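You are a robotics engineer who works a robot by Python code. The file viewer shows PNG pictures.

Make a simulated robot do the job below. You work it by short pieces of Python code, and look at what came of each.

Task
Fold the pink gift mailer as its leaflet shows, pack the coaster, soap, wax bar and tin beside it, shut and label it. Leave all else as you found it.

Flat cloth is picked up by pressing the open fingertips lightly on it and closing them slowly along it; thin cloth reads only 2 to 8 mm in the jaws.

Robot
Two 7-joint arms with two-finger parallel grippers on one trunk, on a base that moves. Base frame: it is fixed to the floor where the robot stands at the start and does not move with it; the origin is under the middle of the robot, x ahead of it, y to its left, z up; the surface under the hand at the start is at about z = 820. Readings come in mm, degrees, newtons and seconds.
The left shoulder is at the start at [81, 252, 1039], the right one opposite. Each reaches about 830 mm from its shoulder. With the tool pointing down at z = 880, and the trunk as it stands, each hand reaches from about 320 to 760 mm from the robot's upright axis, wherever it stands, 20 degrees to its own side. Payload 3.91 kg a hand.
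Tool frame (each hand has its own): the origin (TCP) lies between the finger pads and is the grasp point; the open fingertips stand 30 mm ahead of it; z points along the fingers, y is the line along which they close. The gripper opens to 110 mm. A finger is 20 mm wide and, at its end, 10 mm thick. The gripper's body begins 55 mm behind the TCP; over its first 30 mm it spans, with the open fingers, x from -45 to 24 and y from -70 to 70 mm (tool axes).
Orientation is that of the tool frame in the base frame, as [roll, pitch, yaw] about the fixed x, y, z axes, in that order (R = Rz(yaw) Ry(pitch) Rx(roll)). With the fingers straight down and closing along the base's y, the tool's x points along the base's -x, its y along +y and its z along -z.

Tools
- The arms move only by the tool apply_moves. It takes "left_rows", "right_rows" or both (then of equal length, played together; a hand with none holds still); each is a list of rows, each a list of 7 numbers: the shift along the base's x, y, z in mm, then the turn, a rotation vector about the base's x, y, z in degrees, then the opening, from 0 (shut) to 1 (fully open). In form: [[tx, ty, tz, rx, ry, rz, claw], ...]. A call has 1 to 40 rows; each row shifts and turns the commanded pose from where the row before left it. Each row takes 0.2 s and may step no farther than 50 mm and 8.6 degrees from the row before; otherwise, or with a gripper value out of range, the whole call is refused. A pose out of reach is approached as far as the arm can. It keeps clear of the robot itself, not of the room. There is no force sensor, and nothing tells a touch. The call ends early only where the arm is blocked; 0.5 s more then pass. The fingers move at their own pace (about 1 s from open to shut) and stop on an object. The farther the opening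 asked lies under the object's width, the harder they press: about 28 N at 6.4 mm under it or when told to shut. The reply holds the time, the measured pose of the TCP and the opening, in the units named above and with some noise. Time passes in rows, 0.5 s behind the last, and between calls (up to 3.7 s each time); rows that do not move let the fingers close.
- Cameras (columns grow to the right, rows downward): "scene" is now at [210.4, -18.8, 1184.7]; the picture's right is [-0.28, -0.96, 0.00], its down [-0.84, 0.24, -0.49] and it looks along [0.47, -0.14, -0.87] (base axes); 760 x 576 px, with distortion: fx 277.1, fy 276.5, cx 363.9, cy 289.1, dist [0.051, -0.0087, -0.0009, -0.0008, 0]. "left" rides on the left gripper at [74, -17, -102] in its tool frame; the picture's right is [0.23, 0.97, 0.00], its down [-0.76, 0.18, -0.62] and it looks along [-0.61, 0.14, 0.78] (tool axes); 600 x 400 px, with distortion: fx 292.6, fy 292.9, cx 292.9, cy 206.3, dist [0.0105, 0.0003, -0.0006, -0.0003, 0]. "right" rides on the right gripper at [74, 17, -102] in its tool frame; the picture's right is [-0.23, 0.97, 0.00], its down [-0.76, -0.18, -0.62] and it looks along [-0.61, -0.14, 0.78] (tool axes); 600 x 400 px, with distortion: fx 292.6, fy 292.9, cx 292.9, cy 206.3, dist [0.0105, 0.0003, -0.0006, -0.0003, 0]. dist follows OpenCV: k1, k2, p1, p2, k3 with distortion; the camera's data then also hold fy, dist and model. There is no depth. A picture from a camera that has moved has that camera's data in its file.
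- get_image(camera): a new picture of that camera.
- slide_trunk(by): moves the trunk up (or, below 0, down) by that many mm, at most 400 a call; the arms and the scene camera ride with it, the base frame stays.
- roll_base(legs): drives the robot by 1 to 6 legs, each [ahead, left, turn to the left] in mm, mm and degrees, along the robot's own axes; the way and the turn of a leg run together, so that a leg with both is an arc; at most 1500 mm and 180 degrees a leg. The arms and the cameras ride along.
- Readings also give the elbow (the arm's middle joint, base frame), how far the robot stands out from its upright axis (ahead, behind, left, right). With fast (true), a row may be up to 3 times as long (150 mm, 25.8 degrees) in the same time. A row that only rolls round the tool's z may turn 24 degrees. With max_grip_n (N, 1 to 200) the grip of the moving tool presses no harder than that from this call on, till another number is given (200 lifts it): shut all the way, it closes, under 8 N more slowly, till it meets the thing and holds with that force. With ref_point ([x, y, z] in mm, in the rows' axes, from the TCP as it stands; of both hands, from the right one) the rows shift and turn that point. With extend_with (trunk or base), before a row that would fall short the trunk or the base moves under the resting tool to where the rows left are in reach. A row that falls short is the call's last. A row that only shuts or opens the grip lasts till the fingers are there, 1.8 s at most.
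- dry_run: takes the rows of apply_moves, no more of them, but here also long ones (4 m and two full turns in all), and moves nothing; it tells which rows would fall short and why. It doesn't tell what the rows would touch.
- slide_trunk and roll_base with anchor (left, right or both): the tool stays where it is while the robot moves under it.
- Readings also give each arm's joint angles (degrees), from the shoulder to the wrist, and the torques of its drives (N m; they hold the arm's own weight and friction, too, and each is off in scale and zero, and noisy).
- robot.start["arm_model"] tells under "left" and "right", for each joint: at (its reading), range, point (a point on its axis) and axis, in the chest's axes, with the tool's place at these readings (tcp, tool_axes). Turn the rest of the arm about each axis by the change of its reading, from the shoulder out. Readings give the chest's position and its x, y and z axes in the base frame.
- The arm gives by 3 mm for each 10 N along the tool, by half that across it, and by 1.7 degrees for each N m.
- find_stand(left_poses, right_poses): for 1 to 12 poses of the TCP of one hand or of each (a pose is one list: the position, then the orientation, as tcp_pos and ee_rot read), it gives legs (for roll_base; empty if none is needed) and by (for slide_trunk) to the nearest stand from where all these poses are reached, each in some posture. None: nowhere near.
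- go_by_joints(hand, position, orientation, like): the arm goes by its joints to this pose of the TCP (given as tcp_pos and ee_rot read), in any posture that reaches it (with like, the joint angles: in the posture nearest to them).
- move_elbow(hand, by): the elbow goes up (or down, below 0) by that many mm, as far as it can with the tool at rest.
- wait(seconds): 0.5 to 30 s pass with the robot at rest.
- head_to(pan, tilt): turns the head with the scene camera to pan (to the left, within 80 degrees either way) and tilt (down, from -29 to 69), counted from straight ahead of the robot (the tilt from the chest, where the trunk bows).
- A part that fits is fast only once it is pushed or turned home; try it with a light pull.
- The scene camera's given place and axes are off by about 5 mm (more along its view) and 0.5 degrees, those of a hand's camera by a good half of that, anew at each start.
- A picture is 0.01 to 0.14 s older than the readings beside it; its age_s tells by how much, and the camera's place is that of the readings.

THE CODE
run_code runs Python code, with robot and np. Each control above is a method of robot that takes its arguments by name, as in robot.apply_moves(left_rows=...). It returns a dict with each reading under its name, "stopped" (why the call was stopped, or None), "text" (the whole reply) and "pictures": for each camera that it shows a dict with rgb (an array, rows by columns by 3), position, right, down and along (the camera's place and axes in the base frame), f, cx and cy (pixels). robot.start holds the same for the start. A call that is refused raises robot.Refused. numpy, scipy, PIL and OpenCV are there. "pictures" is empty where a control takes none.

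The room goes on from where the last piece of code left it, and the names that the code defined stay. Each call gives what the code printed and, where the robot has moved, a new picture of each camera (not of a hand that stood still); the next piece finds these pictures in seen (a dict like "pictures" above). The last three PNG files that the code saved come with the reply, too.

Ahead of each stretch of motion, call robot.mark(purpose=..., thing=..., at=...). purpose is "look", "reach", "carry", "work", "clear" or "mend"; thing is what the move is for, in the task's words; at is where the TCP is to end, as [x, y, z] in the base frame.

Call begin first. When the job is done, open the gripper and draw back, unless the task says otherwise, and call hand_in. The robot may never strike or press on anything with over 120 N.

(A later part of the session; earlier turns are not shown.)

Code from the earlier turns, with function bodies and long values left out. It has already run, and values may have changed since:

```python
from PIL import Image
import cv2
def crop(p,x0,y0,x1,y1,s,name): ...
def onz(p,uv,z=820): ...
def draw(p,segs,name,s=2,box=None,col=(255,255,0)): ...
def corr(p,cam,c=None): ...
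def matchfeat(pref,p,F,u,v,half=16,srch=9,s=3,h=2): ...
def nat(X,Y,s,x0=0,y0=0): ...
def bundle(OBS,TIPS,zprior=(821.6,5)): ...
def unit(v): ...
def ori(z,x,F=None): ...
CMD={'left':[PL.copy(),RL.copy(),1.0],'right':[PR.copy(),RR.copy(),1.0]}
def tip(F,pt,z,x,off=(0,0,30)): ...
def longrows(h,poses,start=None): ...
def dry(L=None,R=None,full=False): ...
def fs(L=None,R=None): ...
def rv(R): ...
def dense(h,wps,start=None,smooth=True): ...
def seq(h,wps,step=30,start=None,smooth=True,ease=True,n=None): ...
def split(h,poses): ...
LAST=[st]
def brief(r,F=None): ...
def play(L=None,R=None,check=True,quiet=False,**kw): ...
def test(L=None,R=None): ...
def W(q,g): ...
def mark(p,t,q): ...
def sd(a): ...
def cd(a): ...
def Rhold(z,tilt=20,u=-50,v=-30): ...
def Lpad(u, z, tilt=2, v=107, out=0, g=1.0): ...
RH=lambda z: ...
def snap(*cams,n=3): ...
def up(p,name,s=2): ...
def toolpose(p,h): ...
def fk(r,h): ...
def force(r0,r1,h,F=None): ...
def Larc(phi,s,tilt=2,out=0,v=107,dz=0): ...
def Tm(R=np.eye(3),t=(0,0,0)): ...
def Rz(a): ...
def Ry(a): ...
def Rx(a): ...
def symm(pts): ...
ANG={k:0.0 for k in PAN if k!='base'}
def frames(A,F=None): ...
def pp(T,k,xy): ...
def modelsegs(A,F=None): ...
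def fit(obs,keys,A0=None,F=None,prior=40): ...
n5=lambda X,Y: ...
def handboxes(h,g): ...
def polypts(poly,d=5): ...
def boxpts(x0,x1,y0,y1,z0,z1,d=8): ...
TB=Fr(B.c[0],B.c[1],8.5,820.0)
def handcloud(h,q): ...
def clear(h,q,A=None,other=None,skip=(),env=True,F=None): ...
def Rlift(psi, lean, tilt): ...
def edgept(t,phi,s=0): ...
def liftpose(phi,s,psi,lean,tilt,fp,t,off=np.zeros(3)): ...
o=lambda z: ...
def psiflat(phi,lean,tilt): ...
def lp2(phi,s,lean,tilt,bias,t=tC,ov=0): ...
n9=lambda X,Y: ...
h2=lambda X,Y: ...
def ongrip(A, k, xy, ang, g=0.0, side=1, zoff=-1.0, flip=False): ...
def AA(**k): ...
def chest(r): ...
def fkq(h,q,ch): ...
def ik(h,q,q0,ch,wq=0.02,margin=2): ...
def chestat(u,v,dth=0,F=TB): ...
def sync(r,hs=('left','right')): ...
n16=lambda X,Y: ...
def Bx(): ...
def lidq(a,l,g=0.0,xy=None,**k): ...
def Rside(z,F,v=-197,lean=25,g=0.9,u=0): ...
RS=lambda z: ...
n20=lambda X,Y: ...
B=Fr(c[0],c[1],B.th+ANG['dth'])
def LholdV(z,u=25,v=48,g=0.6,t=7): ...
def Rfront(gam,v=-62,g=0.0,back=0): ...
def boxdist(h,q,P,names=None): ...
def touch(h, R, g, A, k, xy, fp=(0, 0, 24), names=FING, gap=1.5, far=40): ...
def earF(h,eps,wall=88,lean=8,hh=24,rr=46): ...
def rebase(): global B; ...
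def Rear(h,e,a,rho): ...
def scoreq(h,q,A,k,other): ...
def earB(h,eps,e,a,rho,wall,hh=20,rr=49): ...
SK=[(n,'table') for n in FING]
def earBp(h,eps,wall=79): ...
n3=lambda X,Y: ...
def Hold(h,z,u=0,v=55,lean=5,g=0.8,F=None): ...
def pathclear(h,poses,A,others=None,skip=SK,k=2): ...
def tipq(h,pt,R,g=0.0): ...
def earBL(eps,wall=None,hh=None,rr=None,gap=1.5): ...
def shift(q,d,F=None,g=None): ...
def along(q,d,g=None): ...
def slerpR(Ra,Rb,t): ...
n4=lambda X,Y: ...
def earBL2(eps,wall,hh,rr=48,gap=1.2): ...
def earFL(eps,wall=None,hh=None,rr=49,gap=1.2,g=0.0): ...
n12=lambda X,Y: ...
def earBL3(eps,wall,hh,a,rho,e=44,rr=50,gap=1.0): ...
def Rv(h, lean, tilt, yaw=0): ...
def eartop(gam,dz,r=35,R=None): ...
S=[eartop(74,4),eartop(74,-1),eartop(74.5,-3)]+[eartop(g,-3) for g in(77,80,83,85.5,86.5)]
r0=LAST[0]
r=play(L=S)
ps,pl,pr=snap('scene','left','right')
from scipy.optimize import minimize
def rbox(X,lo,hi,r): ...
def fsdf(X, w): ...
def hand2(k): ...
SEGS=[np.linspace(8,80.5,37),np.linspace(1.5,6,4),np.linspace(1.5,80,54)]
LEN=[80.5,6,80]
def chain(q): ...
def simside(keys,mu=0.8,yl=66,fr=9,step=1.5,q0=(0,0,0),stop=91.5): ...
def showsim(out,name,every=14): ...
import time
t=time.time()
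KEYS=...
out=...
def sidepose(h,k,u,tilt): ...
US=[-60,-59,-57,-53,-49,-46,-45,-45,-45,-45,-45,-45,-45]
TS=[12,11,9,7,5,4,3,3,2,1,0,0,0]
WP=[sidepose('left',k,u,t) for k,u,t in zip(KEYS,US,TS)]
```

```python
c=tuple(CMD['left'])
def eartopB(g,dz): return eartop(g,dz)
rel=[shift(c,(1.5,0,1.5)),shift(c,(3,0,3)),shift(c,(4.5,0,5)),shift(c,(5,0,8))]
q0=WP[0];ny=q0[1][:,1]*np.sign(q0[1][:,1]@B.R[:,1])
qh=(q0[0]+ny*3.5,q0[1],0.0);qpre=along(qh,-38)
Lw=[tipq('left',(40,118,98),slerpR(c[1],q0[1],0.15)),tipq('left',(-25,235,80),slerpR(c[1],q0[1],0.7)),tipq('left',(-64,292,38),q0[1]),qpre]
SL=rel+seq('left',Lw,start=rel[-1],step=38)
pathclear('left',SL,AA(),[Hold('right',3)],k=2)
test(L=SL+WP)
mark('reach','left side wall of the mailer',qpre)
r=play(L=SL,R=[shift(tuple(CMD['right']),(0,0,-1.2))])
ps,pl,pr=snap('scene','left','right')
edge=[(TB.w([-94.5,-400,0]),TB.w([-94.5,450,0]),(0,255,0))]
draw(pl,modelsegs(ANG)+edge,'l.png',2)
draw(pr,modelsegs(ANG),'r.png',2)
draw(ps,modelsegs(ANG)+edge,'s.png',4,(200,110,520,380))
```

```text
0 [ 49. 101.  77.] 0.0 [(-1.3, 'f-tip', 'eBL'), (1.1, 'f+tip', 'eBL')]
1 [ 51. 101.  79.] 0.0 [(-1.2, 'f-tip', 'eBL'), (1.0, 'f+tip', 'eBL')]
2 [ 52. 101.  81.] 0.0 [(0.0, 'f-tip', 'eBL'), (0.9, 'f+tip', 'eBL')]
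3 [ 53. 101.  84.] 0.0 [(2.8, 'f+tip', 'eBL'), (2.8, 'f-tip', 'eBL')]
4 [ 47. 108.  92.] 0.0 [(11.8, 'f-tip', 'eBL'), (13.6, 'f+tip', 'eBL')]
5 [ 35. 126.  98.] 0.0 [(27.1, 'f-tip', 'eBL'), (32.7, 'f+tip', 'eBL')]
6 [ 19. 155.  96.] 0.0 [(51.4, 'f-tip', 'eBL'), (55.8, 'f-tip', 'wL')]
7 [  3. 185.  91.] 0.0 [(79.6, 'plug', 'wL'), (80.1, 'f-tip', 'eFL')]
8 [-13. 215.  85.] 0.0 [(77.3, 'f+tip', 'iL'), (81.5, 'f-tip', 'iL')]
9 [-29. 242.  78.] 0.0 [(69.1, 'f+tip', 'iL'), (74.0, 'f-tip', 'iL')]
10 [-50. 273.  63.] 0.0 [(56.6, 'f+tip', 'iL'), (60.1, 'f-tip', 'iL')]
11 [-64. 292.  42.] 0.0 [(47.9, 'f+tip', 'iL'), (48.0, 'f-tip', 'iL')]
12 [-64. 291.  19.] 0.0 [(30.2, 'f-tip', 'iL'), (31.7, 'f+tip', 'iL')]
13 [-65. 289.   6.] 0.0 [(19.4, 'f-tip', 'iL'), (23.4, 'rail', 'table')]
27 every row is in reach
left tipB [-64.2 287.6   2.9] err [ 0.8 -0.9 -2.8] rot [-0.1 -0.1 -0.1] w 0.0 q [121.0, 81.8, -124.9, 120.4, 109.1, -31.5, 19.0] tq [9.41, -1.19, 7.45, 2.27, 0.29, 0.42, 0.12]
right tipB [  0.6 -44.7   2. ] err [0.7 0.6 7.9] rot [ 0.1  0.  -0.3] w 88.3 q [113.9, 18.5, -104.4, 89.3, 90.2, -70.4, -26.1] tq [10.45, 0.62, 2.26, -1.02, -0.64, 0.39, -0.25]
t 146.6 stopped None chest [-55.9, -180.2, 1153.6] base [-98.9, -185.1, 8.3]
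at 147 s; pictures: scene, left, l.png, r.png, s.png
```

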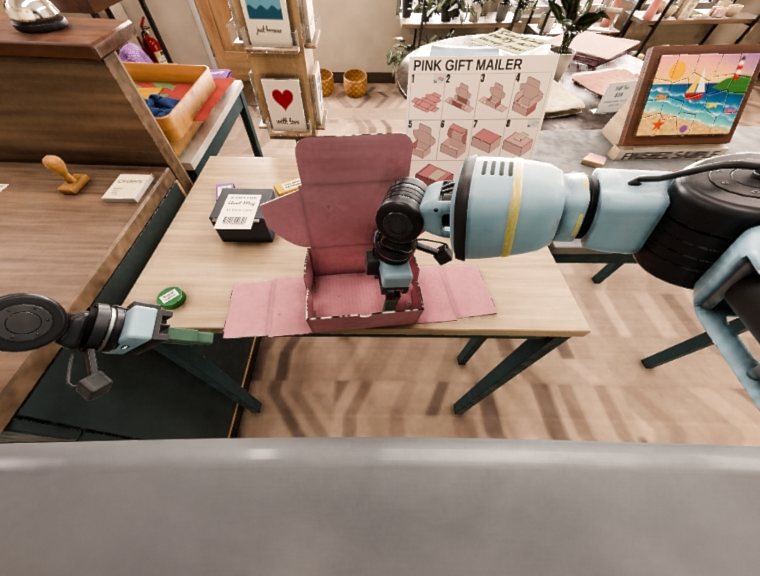

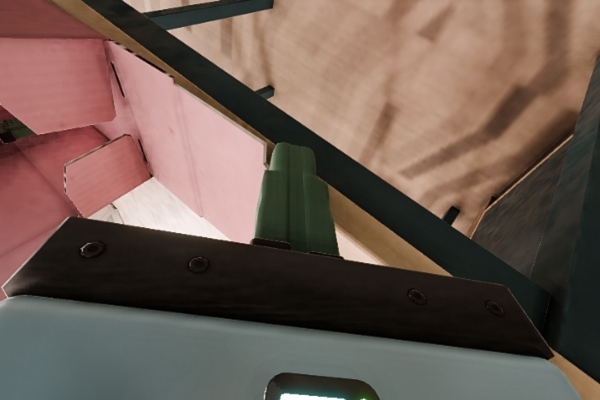

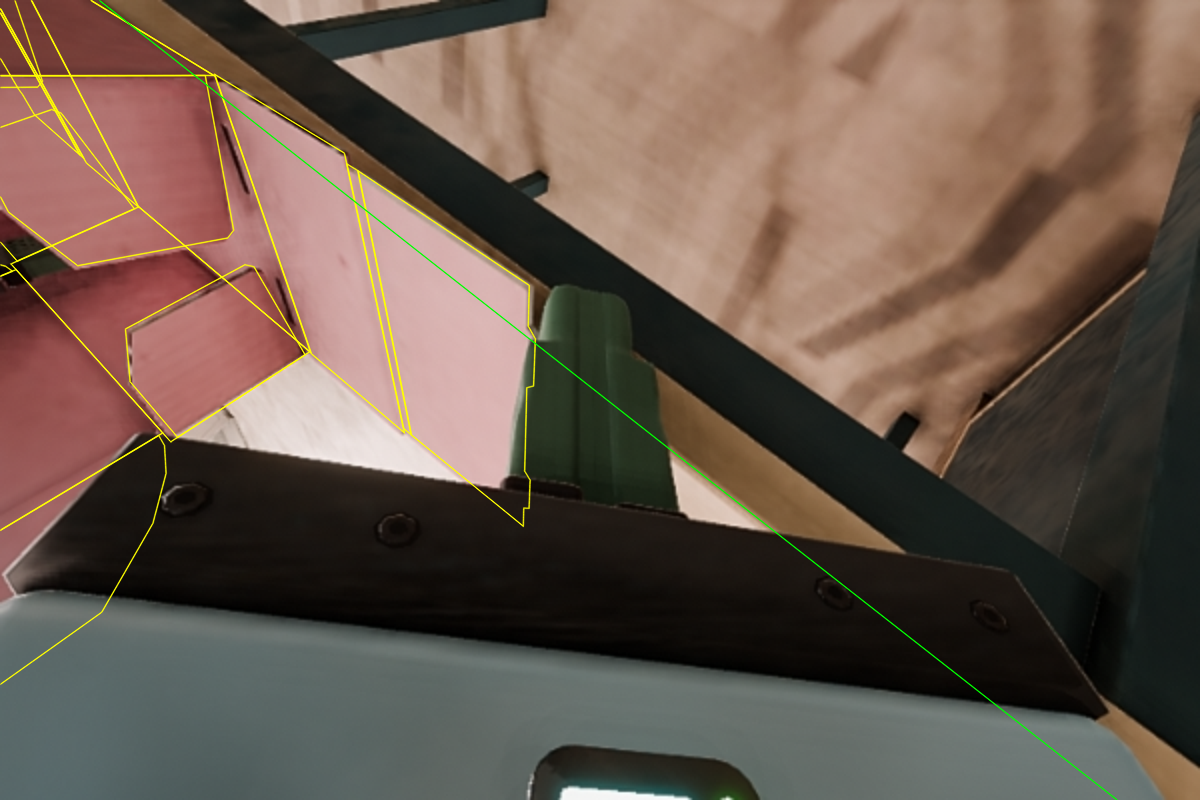

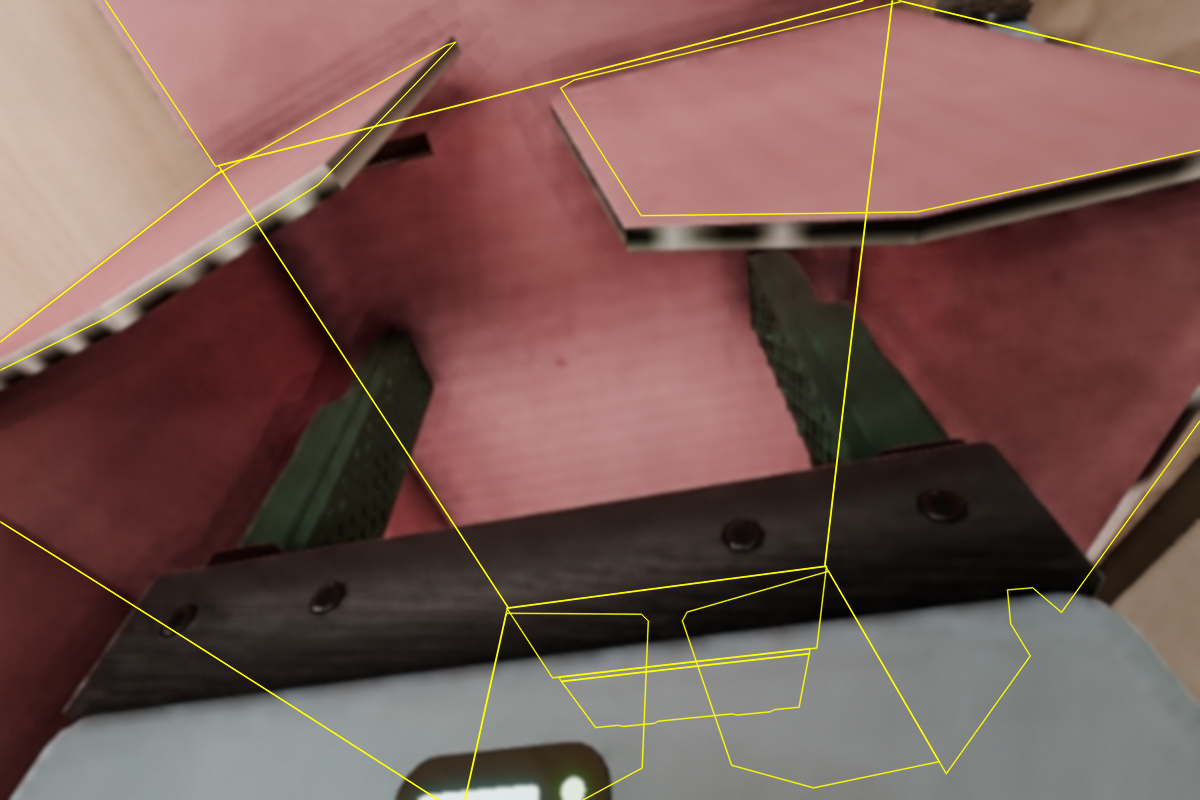

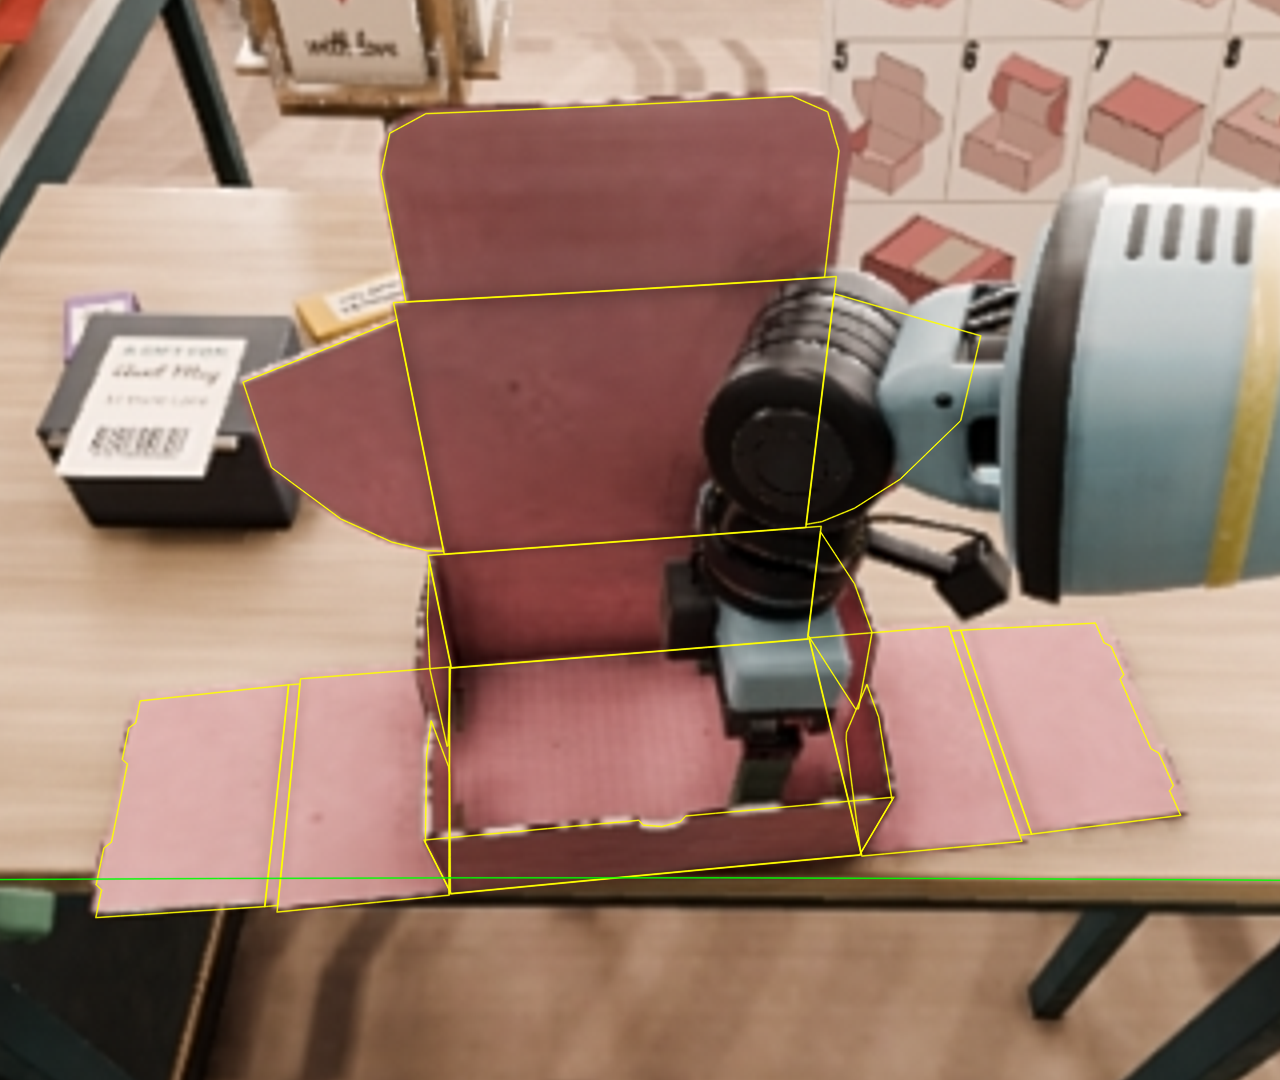

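```python
S=seq('left',[qh],step=20,ease=False)
S+=seq('left',WP[1:6],start=qh,step=20)
mark('work','left side wall of the mailer',S[-1])
r0=LAST[0]
r=play(L=S)
print(force(r0,r,'left'))
ps,pl,pr=snap('scene','left','right')
A=AA(oL=65,sL=32,iL=30)
draw(pl,modelsegs(A),'l.png',2)
draw(ps,modelsegs(A),'s.png',4,(200,110,520,380))
```

```text
left tipB [-42.9 130.7  83.8] err [ 1.6 -1.3 -1.6] rot [-0.1 -0.3  0.2] w 41.4 q [124.3, 59.7, -116.9, 121.1, 110.8, -29.1, 47.0] tq [14.06, -1.93, 8.68, 1.63, 0.27, 0.94, 0.1]
right tipB [  0.8 -44.9   2. ] err [0.9 0.5 7.9] rot [ 0.  -0.  -0.3] w 88.3 q [113.5, 18.4, -104.5, 89.0, 90.2, -70.3, -26.2] tq [10.67, 0.67, 2.06, -0.8, -0.57, 0.43, -0.23]
t 149.8 stopped None chest [-56.0, -180.5, 1154.1] base [-98.9, -185.1, 8.3]
[1.1 1.5 6. ]
at 150 s; pictures: scene, left, l.png, s.png
```

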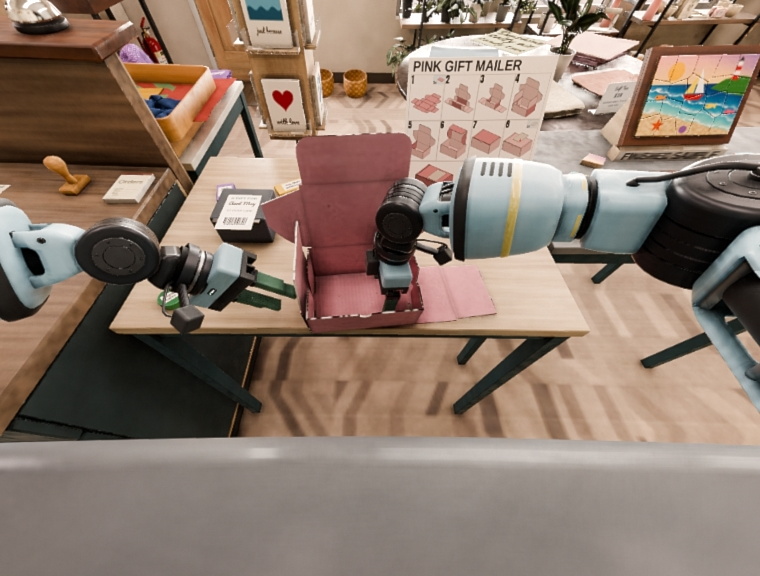

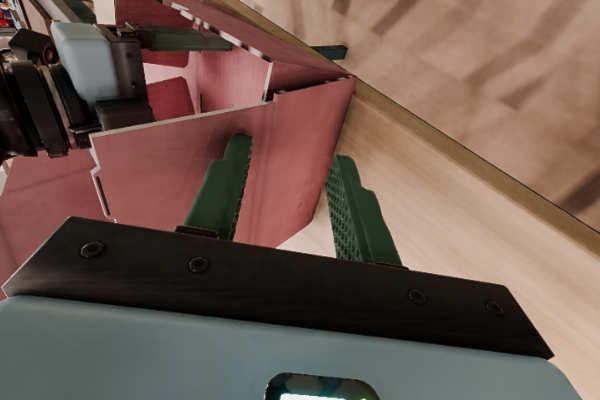

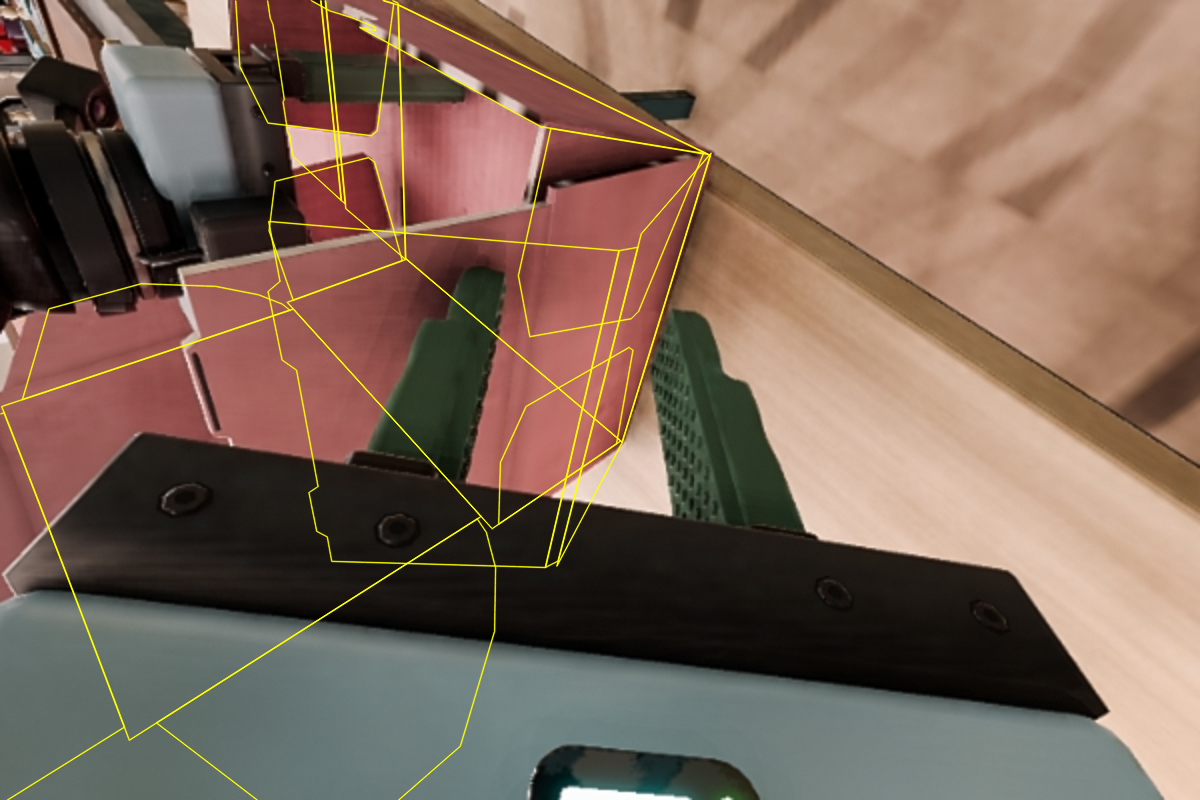

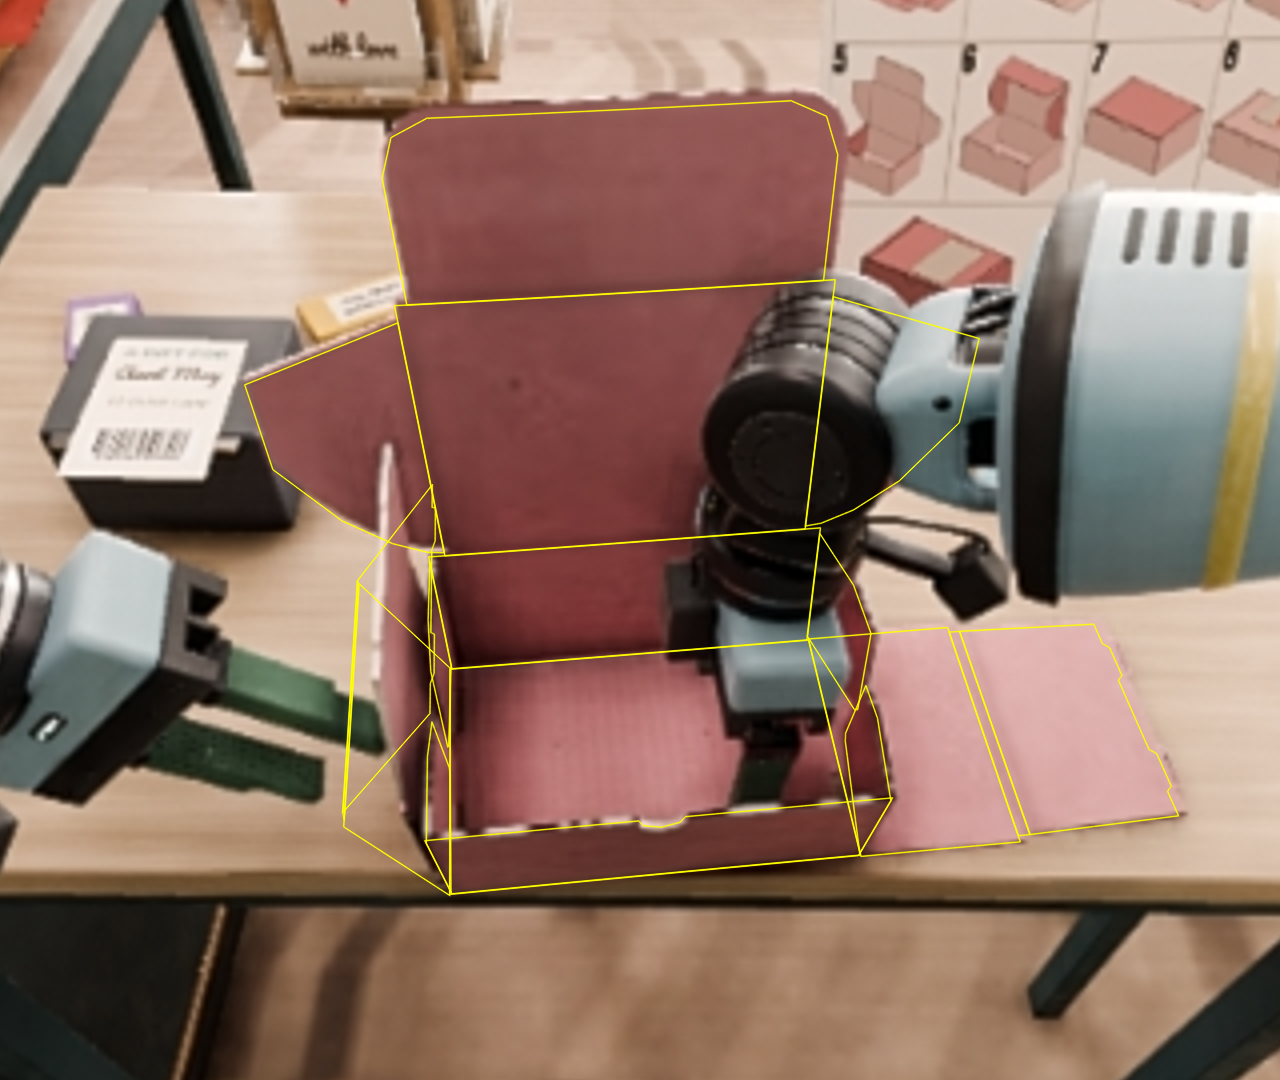

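```python
obs=[(pl,'oL',(80.5,70),h2(549,187)),(pl,'iL',(77,63.5),h2(180,271)),(pl,'iL',(0,66.5),h2(525,205)),(ps,'iL',(77,-63.5),n4(388,444)),(ps,'iL',(77,63.5),n4(376,690))]
A=fit(obs,['oL','sL','iL'],AA(oL=84,sL=6,iL=6),prior=15)
draw(pl,modelsegs(A),'l.png',2)
crop(pl,220,30,380,150,7,'l2.png')
```

```text
{'oL': 84.0, 'sL': 41.2, 'iL': -32.8} res [[0.1, 3.6], [-0.8, 1.6], [-0.5, -0.0], [0.3, 1.2], [0.8, -1.9]]
at 150 s; pictures: l.png, l2.png
```

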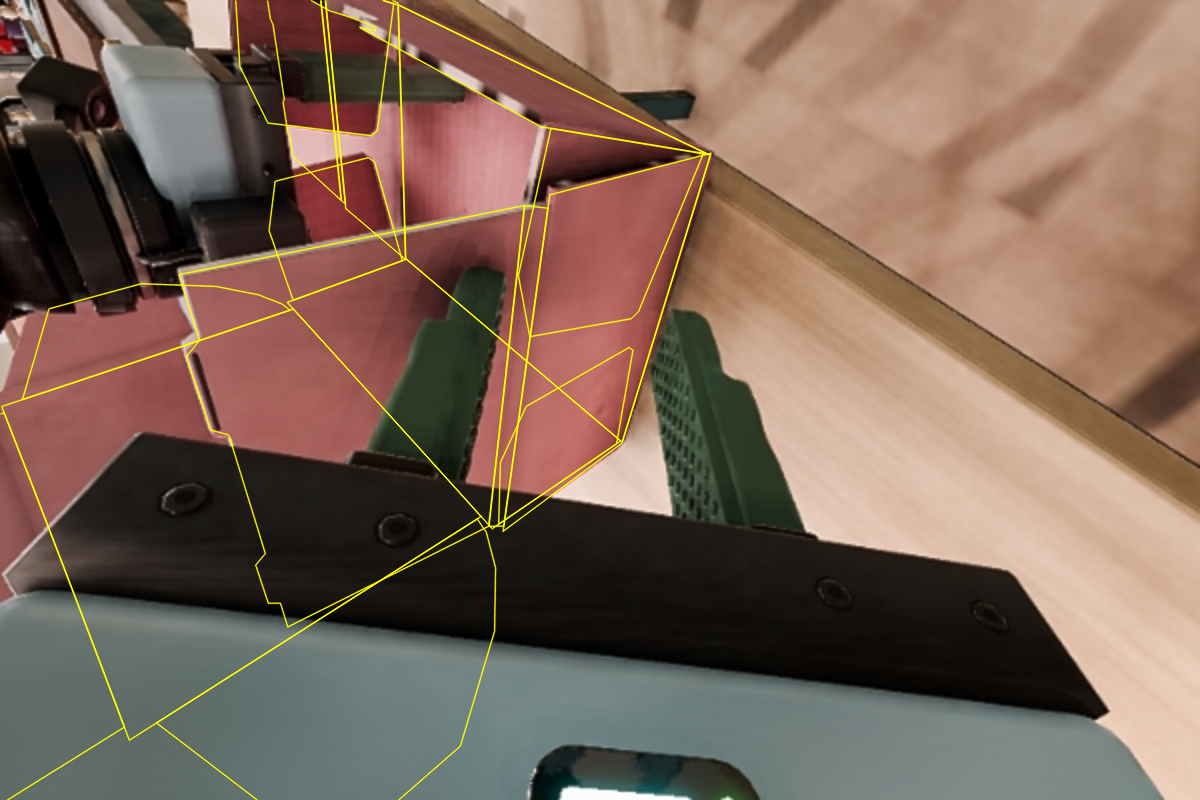

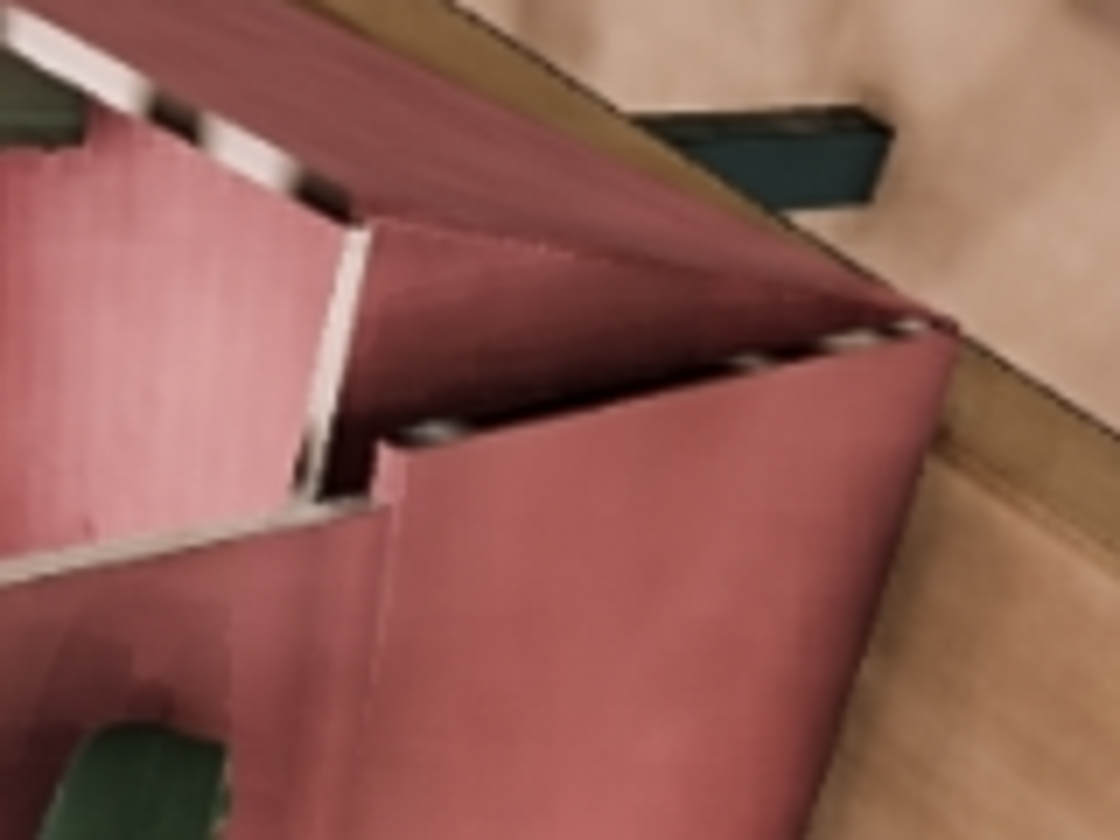

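```python
K2=[(114,104,46,42),(98,117,46,48),(76,116,46,52),(59,101,36,52),(52,80,17,51),(56,60,4,43),(68,46,0,30),(80,41,0,18)]
for mu in(0.25,0.8):
    print('mu',mu);out=simside([(130,100,46,42)]+K2,mu=mu,yl=70,q0=(72,6,6));showsim(out,'sim.png',every=9)
```

```text
mu 0.25
[130. 100.  46.  42.] [72.  9.  6.] 42 53
[116. 103.  46.  42.] [79. 12.  8.] 43 53
[103. 113.  46.  46.] [83. 15. 10.] 39 59
[ 90. 117.  46.  50.] [86. 19. 15.] 39 63
[ 76. 116.  46.  52.] [91. 21. 16.] 39 64
[ 62. 104.  38.  52.] [92. 34. 28.] 94 62
[56. 91. 27. 52.] [92. 45. 39.] 113 63
[52. 78. 15. 50.] [89. 55. 48.] 109 68
[55. 64.  7. 45.] [87. 63. 58.] 184 71
[64. 50.  1. 34.] [89. 73. 68.] 230 69
[77. 42.  0. 21.] [89. 87. 75.] 254 68
[80. 41.  0. 18.] [89. 91. 75.] 260 68
mu 0.8
[130. 100.  46.  42.] [72.  9.  6.] 42 53
[116. 103.  46.  42.] [79. 11.  7.] 39 53
[103. 113.  46.  46.] [84. 12.  8.] 35 59
[ 90. 117.  46.  50.] [89. 15. 11.] 34 62
[ 76. 116.  46.  52.] [92. 20. 15.] 39 64
[ 62. 104.  38.  52.] [93. 34. 26.] 91 61
[56. 91. 27. 52.] [93. 46. 36.] 99 62
[52. 78. 15. 50.] [93. 56. 46.] 108 65
[55. 64.  7. 45.] [92. 65. 55.] 122 67
[64. 50.  1. 34.] [89. 77. 64.] 173 69
[77. 42.  0. 21.] [89. 87. 74.] 286 68
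[80. 41.  0. 18.] [89. 91. 74.] 293 68
at 150 s; pictures: sim.png
```

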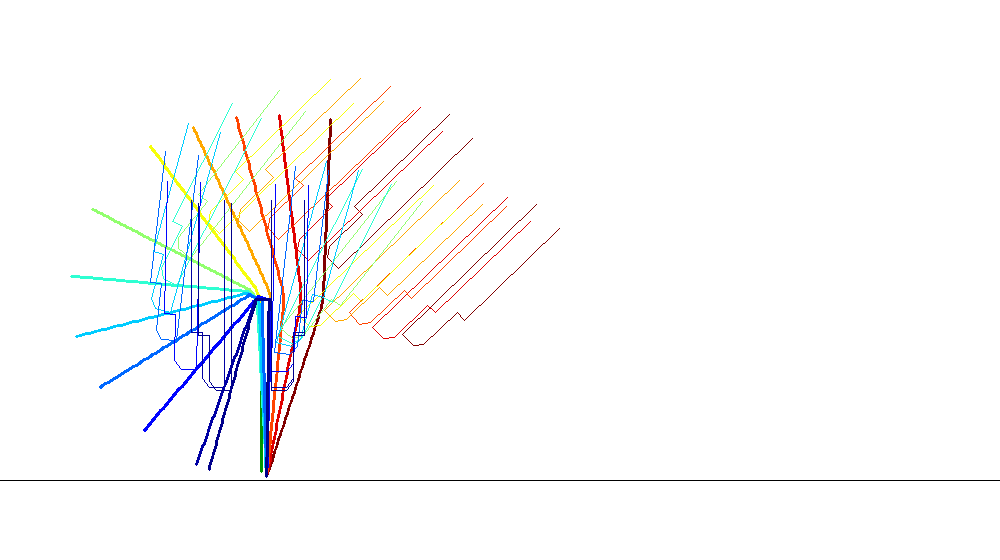

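```python
WP2=[sidepose('left',k,-45,t) for k,t in zip(K2,(4,3,3,3,2,1,0,0))]
S=seq('left',WP2[1:6],step=16)
mark('work','left inner wall of the mailer',S[-1])
r0=LAST[0]
r=play(L=S)
print(force(r0,r,'left'))
ps,pl,pr=snap('scene','left','right')
A=AA(oL=89,sL=66,iL=60)
draw(pl,modelsegs(A),'l.png',2)
draw(ps,modelsegs(A),'s.png',4,(200,110,520,380))
draw(pr,modelsegs(A),'r.png',2)
```

```text
left tipB [-42.4  82.5  55.4] err [ 2.5  0.1 -2.8] rot [-0.1 -0.1  0. ] w 43.8 q [139.7, 20.2, -127.8, 110.0, 103.4, -52.3, 84.7] tq [16.12, -1.19, 7.72, -1.32, 0.2, 0.57, 0.11]
right tipB [  0.9 -44.9   2. ] err [1.  0.4 7.9] rot [ 0.  -0.  -0.3] w 88.3 q [113.3, 18.4, -104.6, 88.8, 90.1, -70.2, -26.4] tq [10.87, 0.76, 2.38, -0.45, -0.63, 0.51, -0.13]
t 154.0 stopped None chest [-56.4, -180.2, 1155.4] base [-98.9, -185.1, 8.3]
[3.5 2.2 2.5]
at 154 s; pictures: scene, left, l.png, s.png, r.png
```

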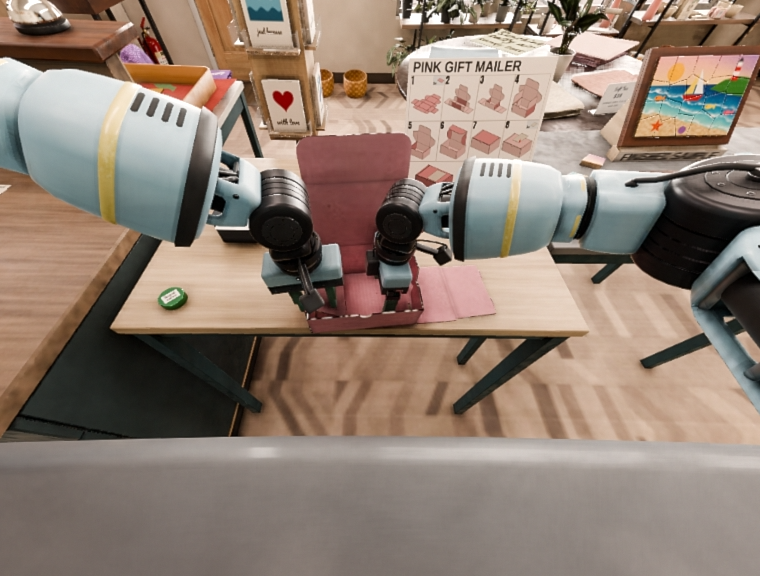

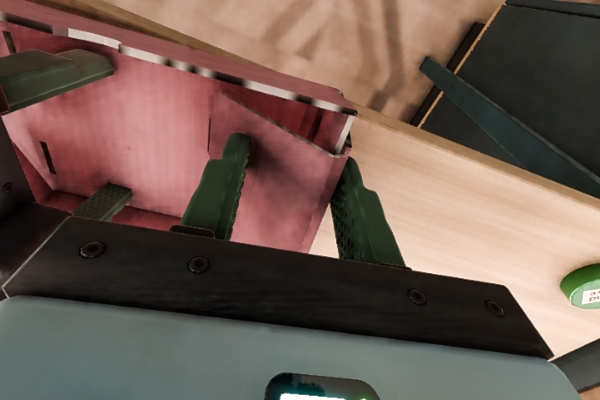

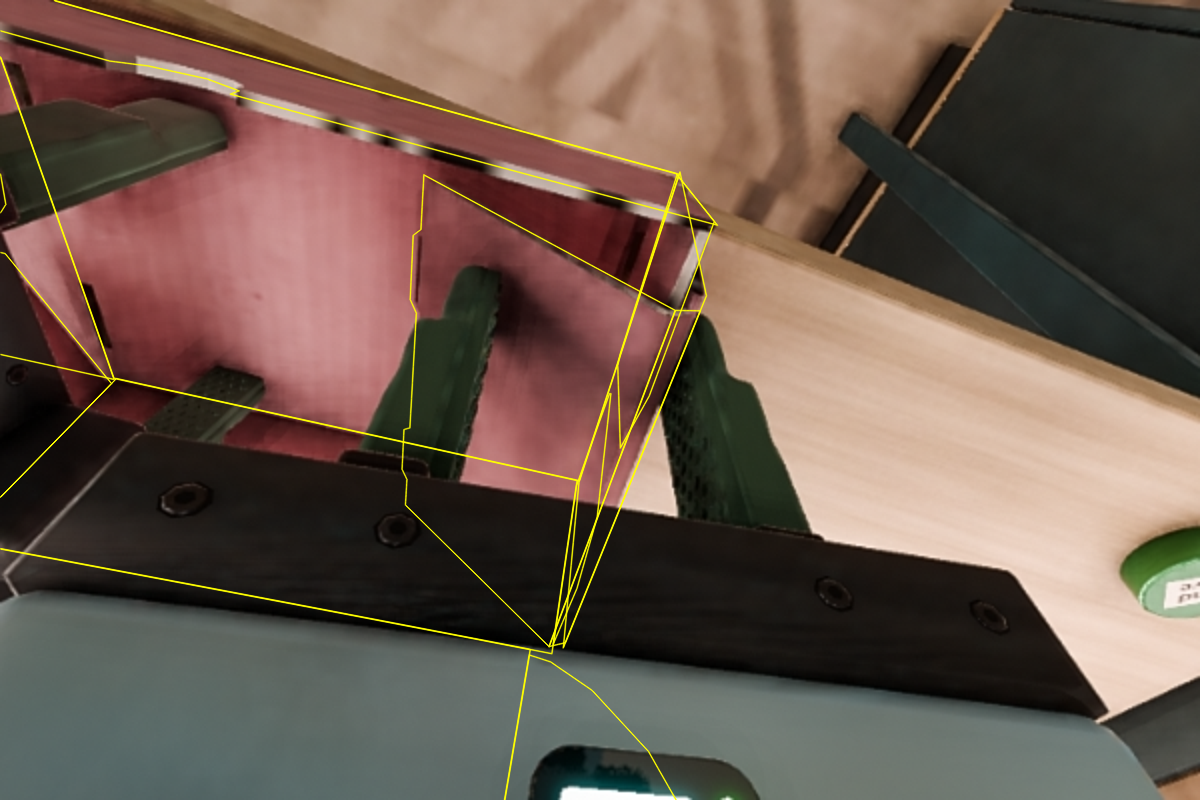

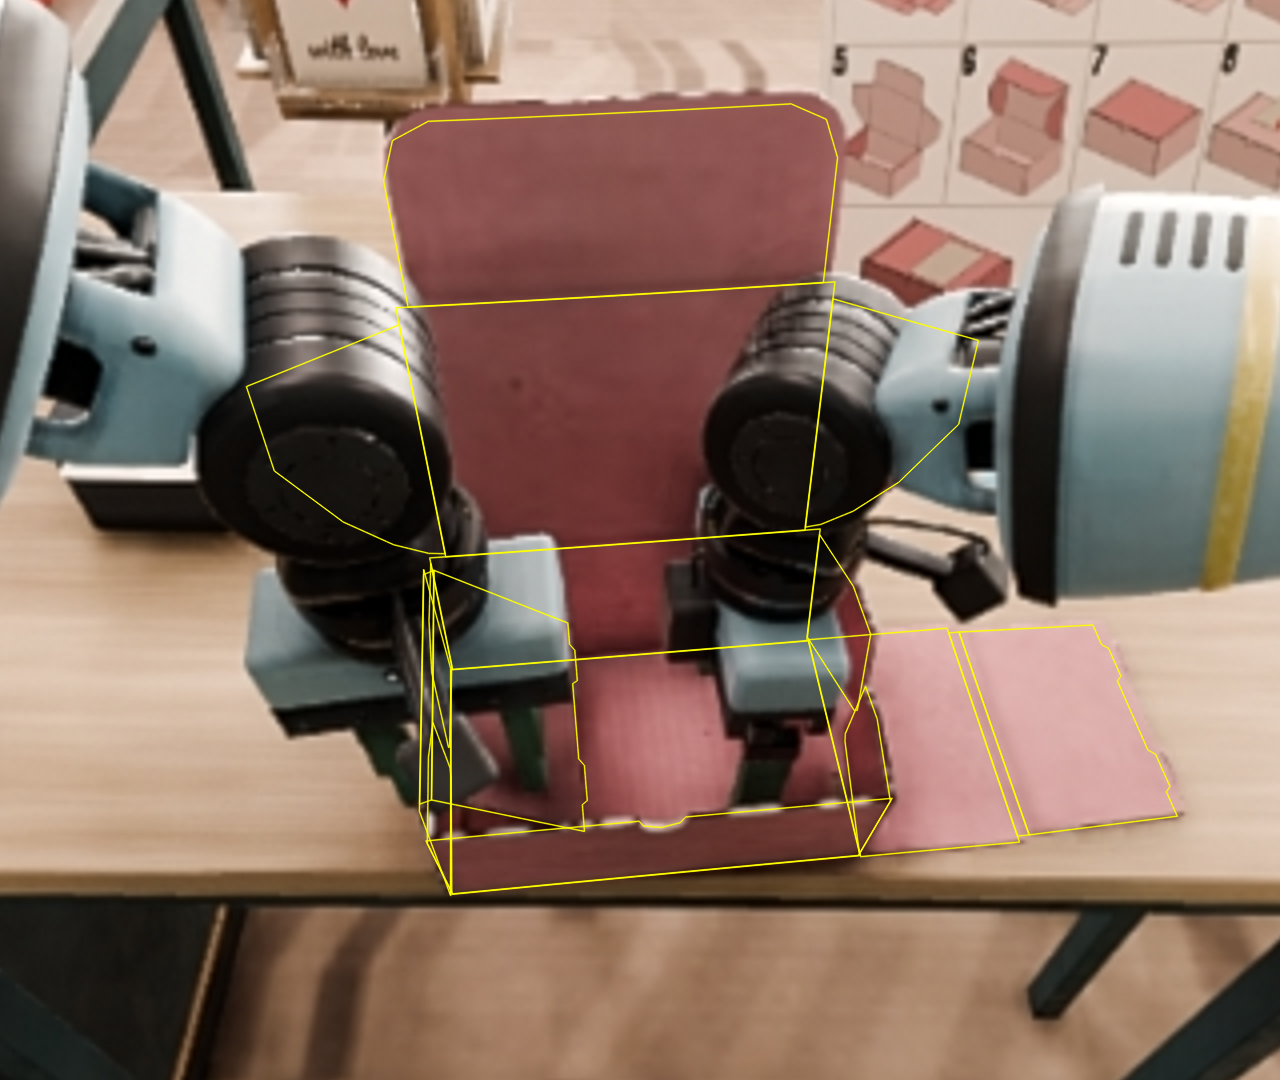

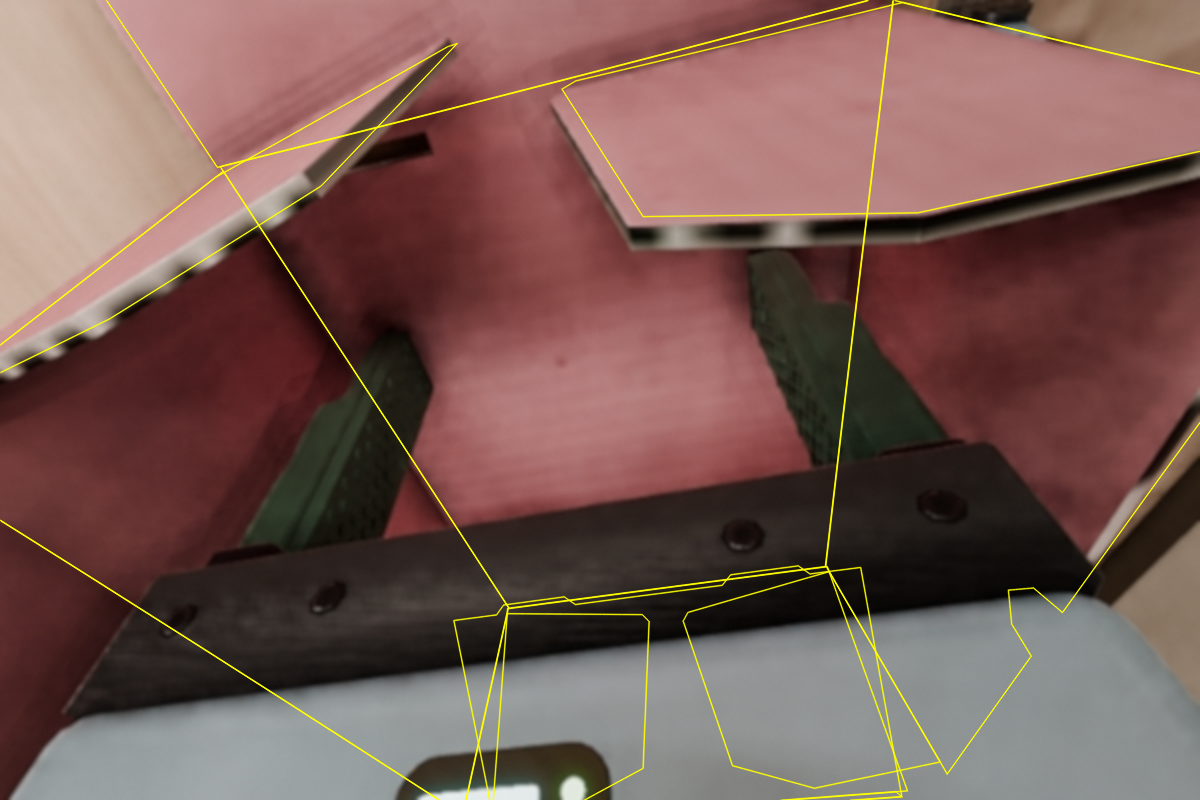

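```python
crop(pl,280,80,380,180,10,'l2.png')
draw(pl,modelsegs(A),'l.png',10,(280,80,380,180))
P=np.array([[309,137],[322,110],[316,139],[321,111]]);print(np.round(B.l(onz(pl,np.array([[321.5,110],[311,139]]),823)),1))
```

```text
[[-53.2  94.6   3. ]
 [-32.   93.5   3. ]]
at 154 s; pictures: l2.png, l.png
```

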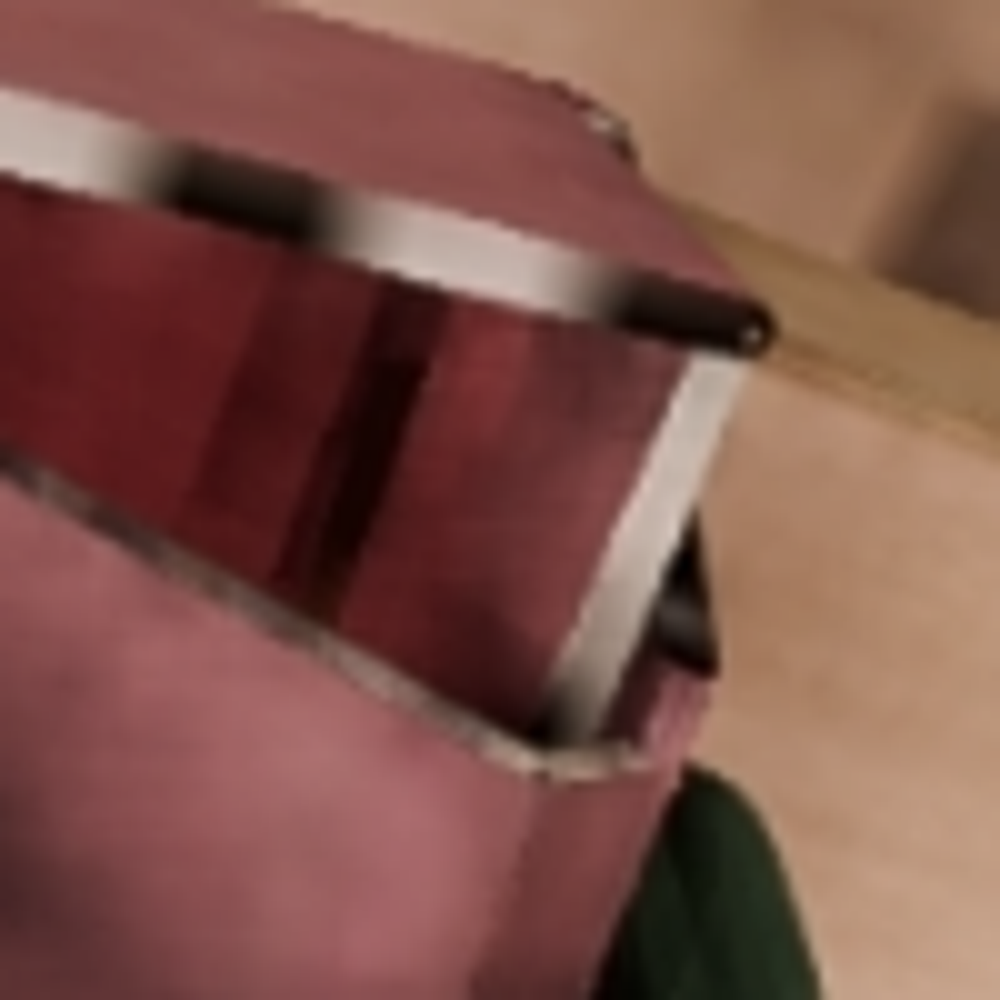

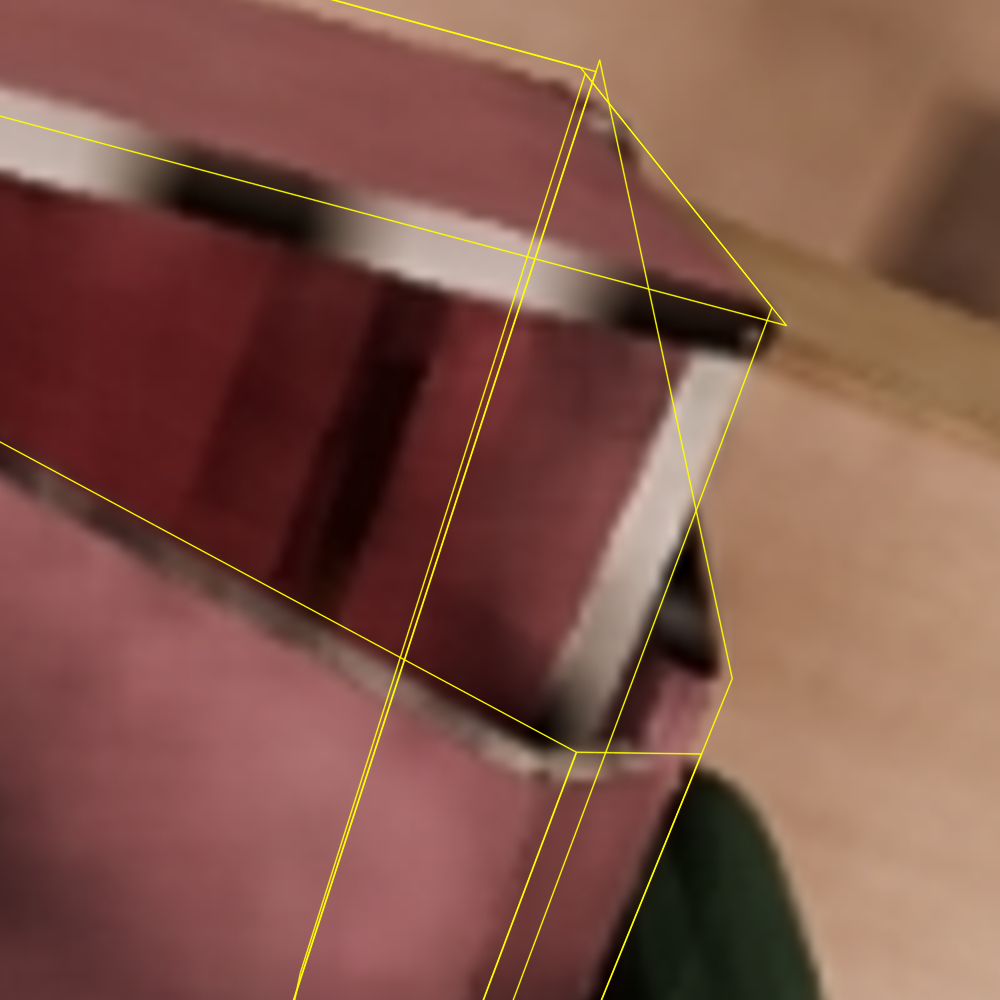

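```python
K3=[(68.5,48,0.5,30),(80,43.5,0,17.8),(87,42.5,0,10)]
WP3=[sidepose('left',k,-45,0) for k in K3]
S=seq('left',WP3,n=8)
mark('work','left inner wall of the mailer',S[-1])
r0=LAST[0]
r=play(L=S)
print(force(r0,r,'left'));print(r['text'])
ps,pl,pr=snap('scene','left','right')
A=AA(oL=90,sL=90,iL=90)
draw(pl,modelsegs(A),'l.png',2)
crop(pl,220,60,380,260,5,'l2.png')
draw(ps,modelsegs(A),'s.png',4,(200,110,520,380))
```

```text
left tipB [-42.8  93.1  53. ] err [ 1.9 -3.3 10.5] rot [-1.2 -0.5 -0.4] w 24.1 q [137.3, 21.1, -125.8, 109.2, 101.8, -57.1, 84.4] tq [8.3, -0.97, 0.06, 0.59, -0.12, 0.05, 0.1]
right tipB [  0.9 -45.    2. ] err [1.  0.3 7.9] rot [ 0.1 -0.1 -0.3] w 88.3 q [113.2, 18.3, -104.5, 88.6, 90.2, -70.1, -26.6] tq [10.65, 0.82, 1.95, 0.47, -0.23, 0.03, -0.13]
t 156.2 stopped None chest [-58.2, -179.7, 1156.6] base [-98.9, -185.1, 8.3]
[  0.9   2.9 -21.8]
time: 156.2
left_tcp_pos: [331.6, -29.6, 903.0]
left_ee_rot: [-178.8, 0.5, -165.8]
left_gripper_width: 24.1
left_joint angles: [137.3, 21.1, -125.8, 109.2, 101.8, -57.1, 84.4]
left_joint torques: [8.3, -0.97, 0.06, 0.59, -0.12, 0.05, 0.1]
left_elbow: [213.3, 213.3, 1246.2]
right_tcp_pos: [409.7, -155.3, 851.9]
right_ee_rot: [-179.9, 5.1, -74.9]
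right_gripper_width: 88.3
right_joint angles: [113.2, 18.3, -104.5, 88.6, 90.2, -70.1, -26.6]
right_joint torques: [10.65, 0.82, 1.95, 0.47, -0.23, 0.03, -0.13]
right_elbow: [331.3, -453.0, 1127.1]
left joints allow a turn about the tool's z of: [250.0, -100.0]
trunk travel left (down, up): [-408.0, 106.0]
robot x, y, heading: [-98.9, -185.1, 8.3]
stands out: [568.0, 289.0, 421.0, 400.0]
chest position: [-58.2, -179.7, 1156.6]
chest axes: [[0.8914, 0.1316, -0.4338], [-0.146, 0.9893, 0.0002], [0.4292, 0.0632, 0.901]]
head pan, tilt: [-0.1, 54.9]
at 156 s; pictures: scene, left, l.png, l2.png, s.png
```

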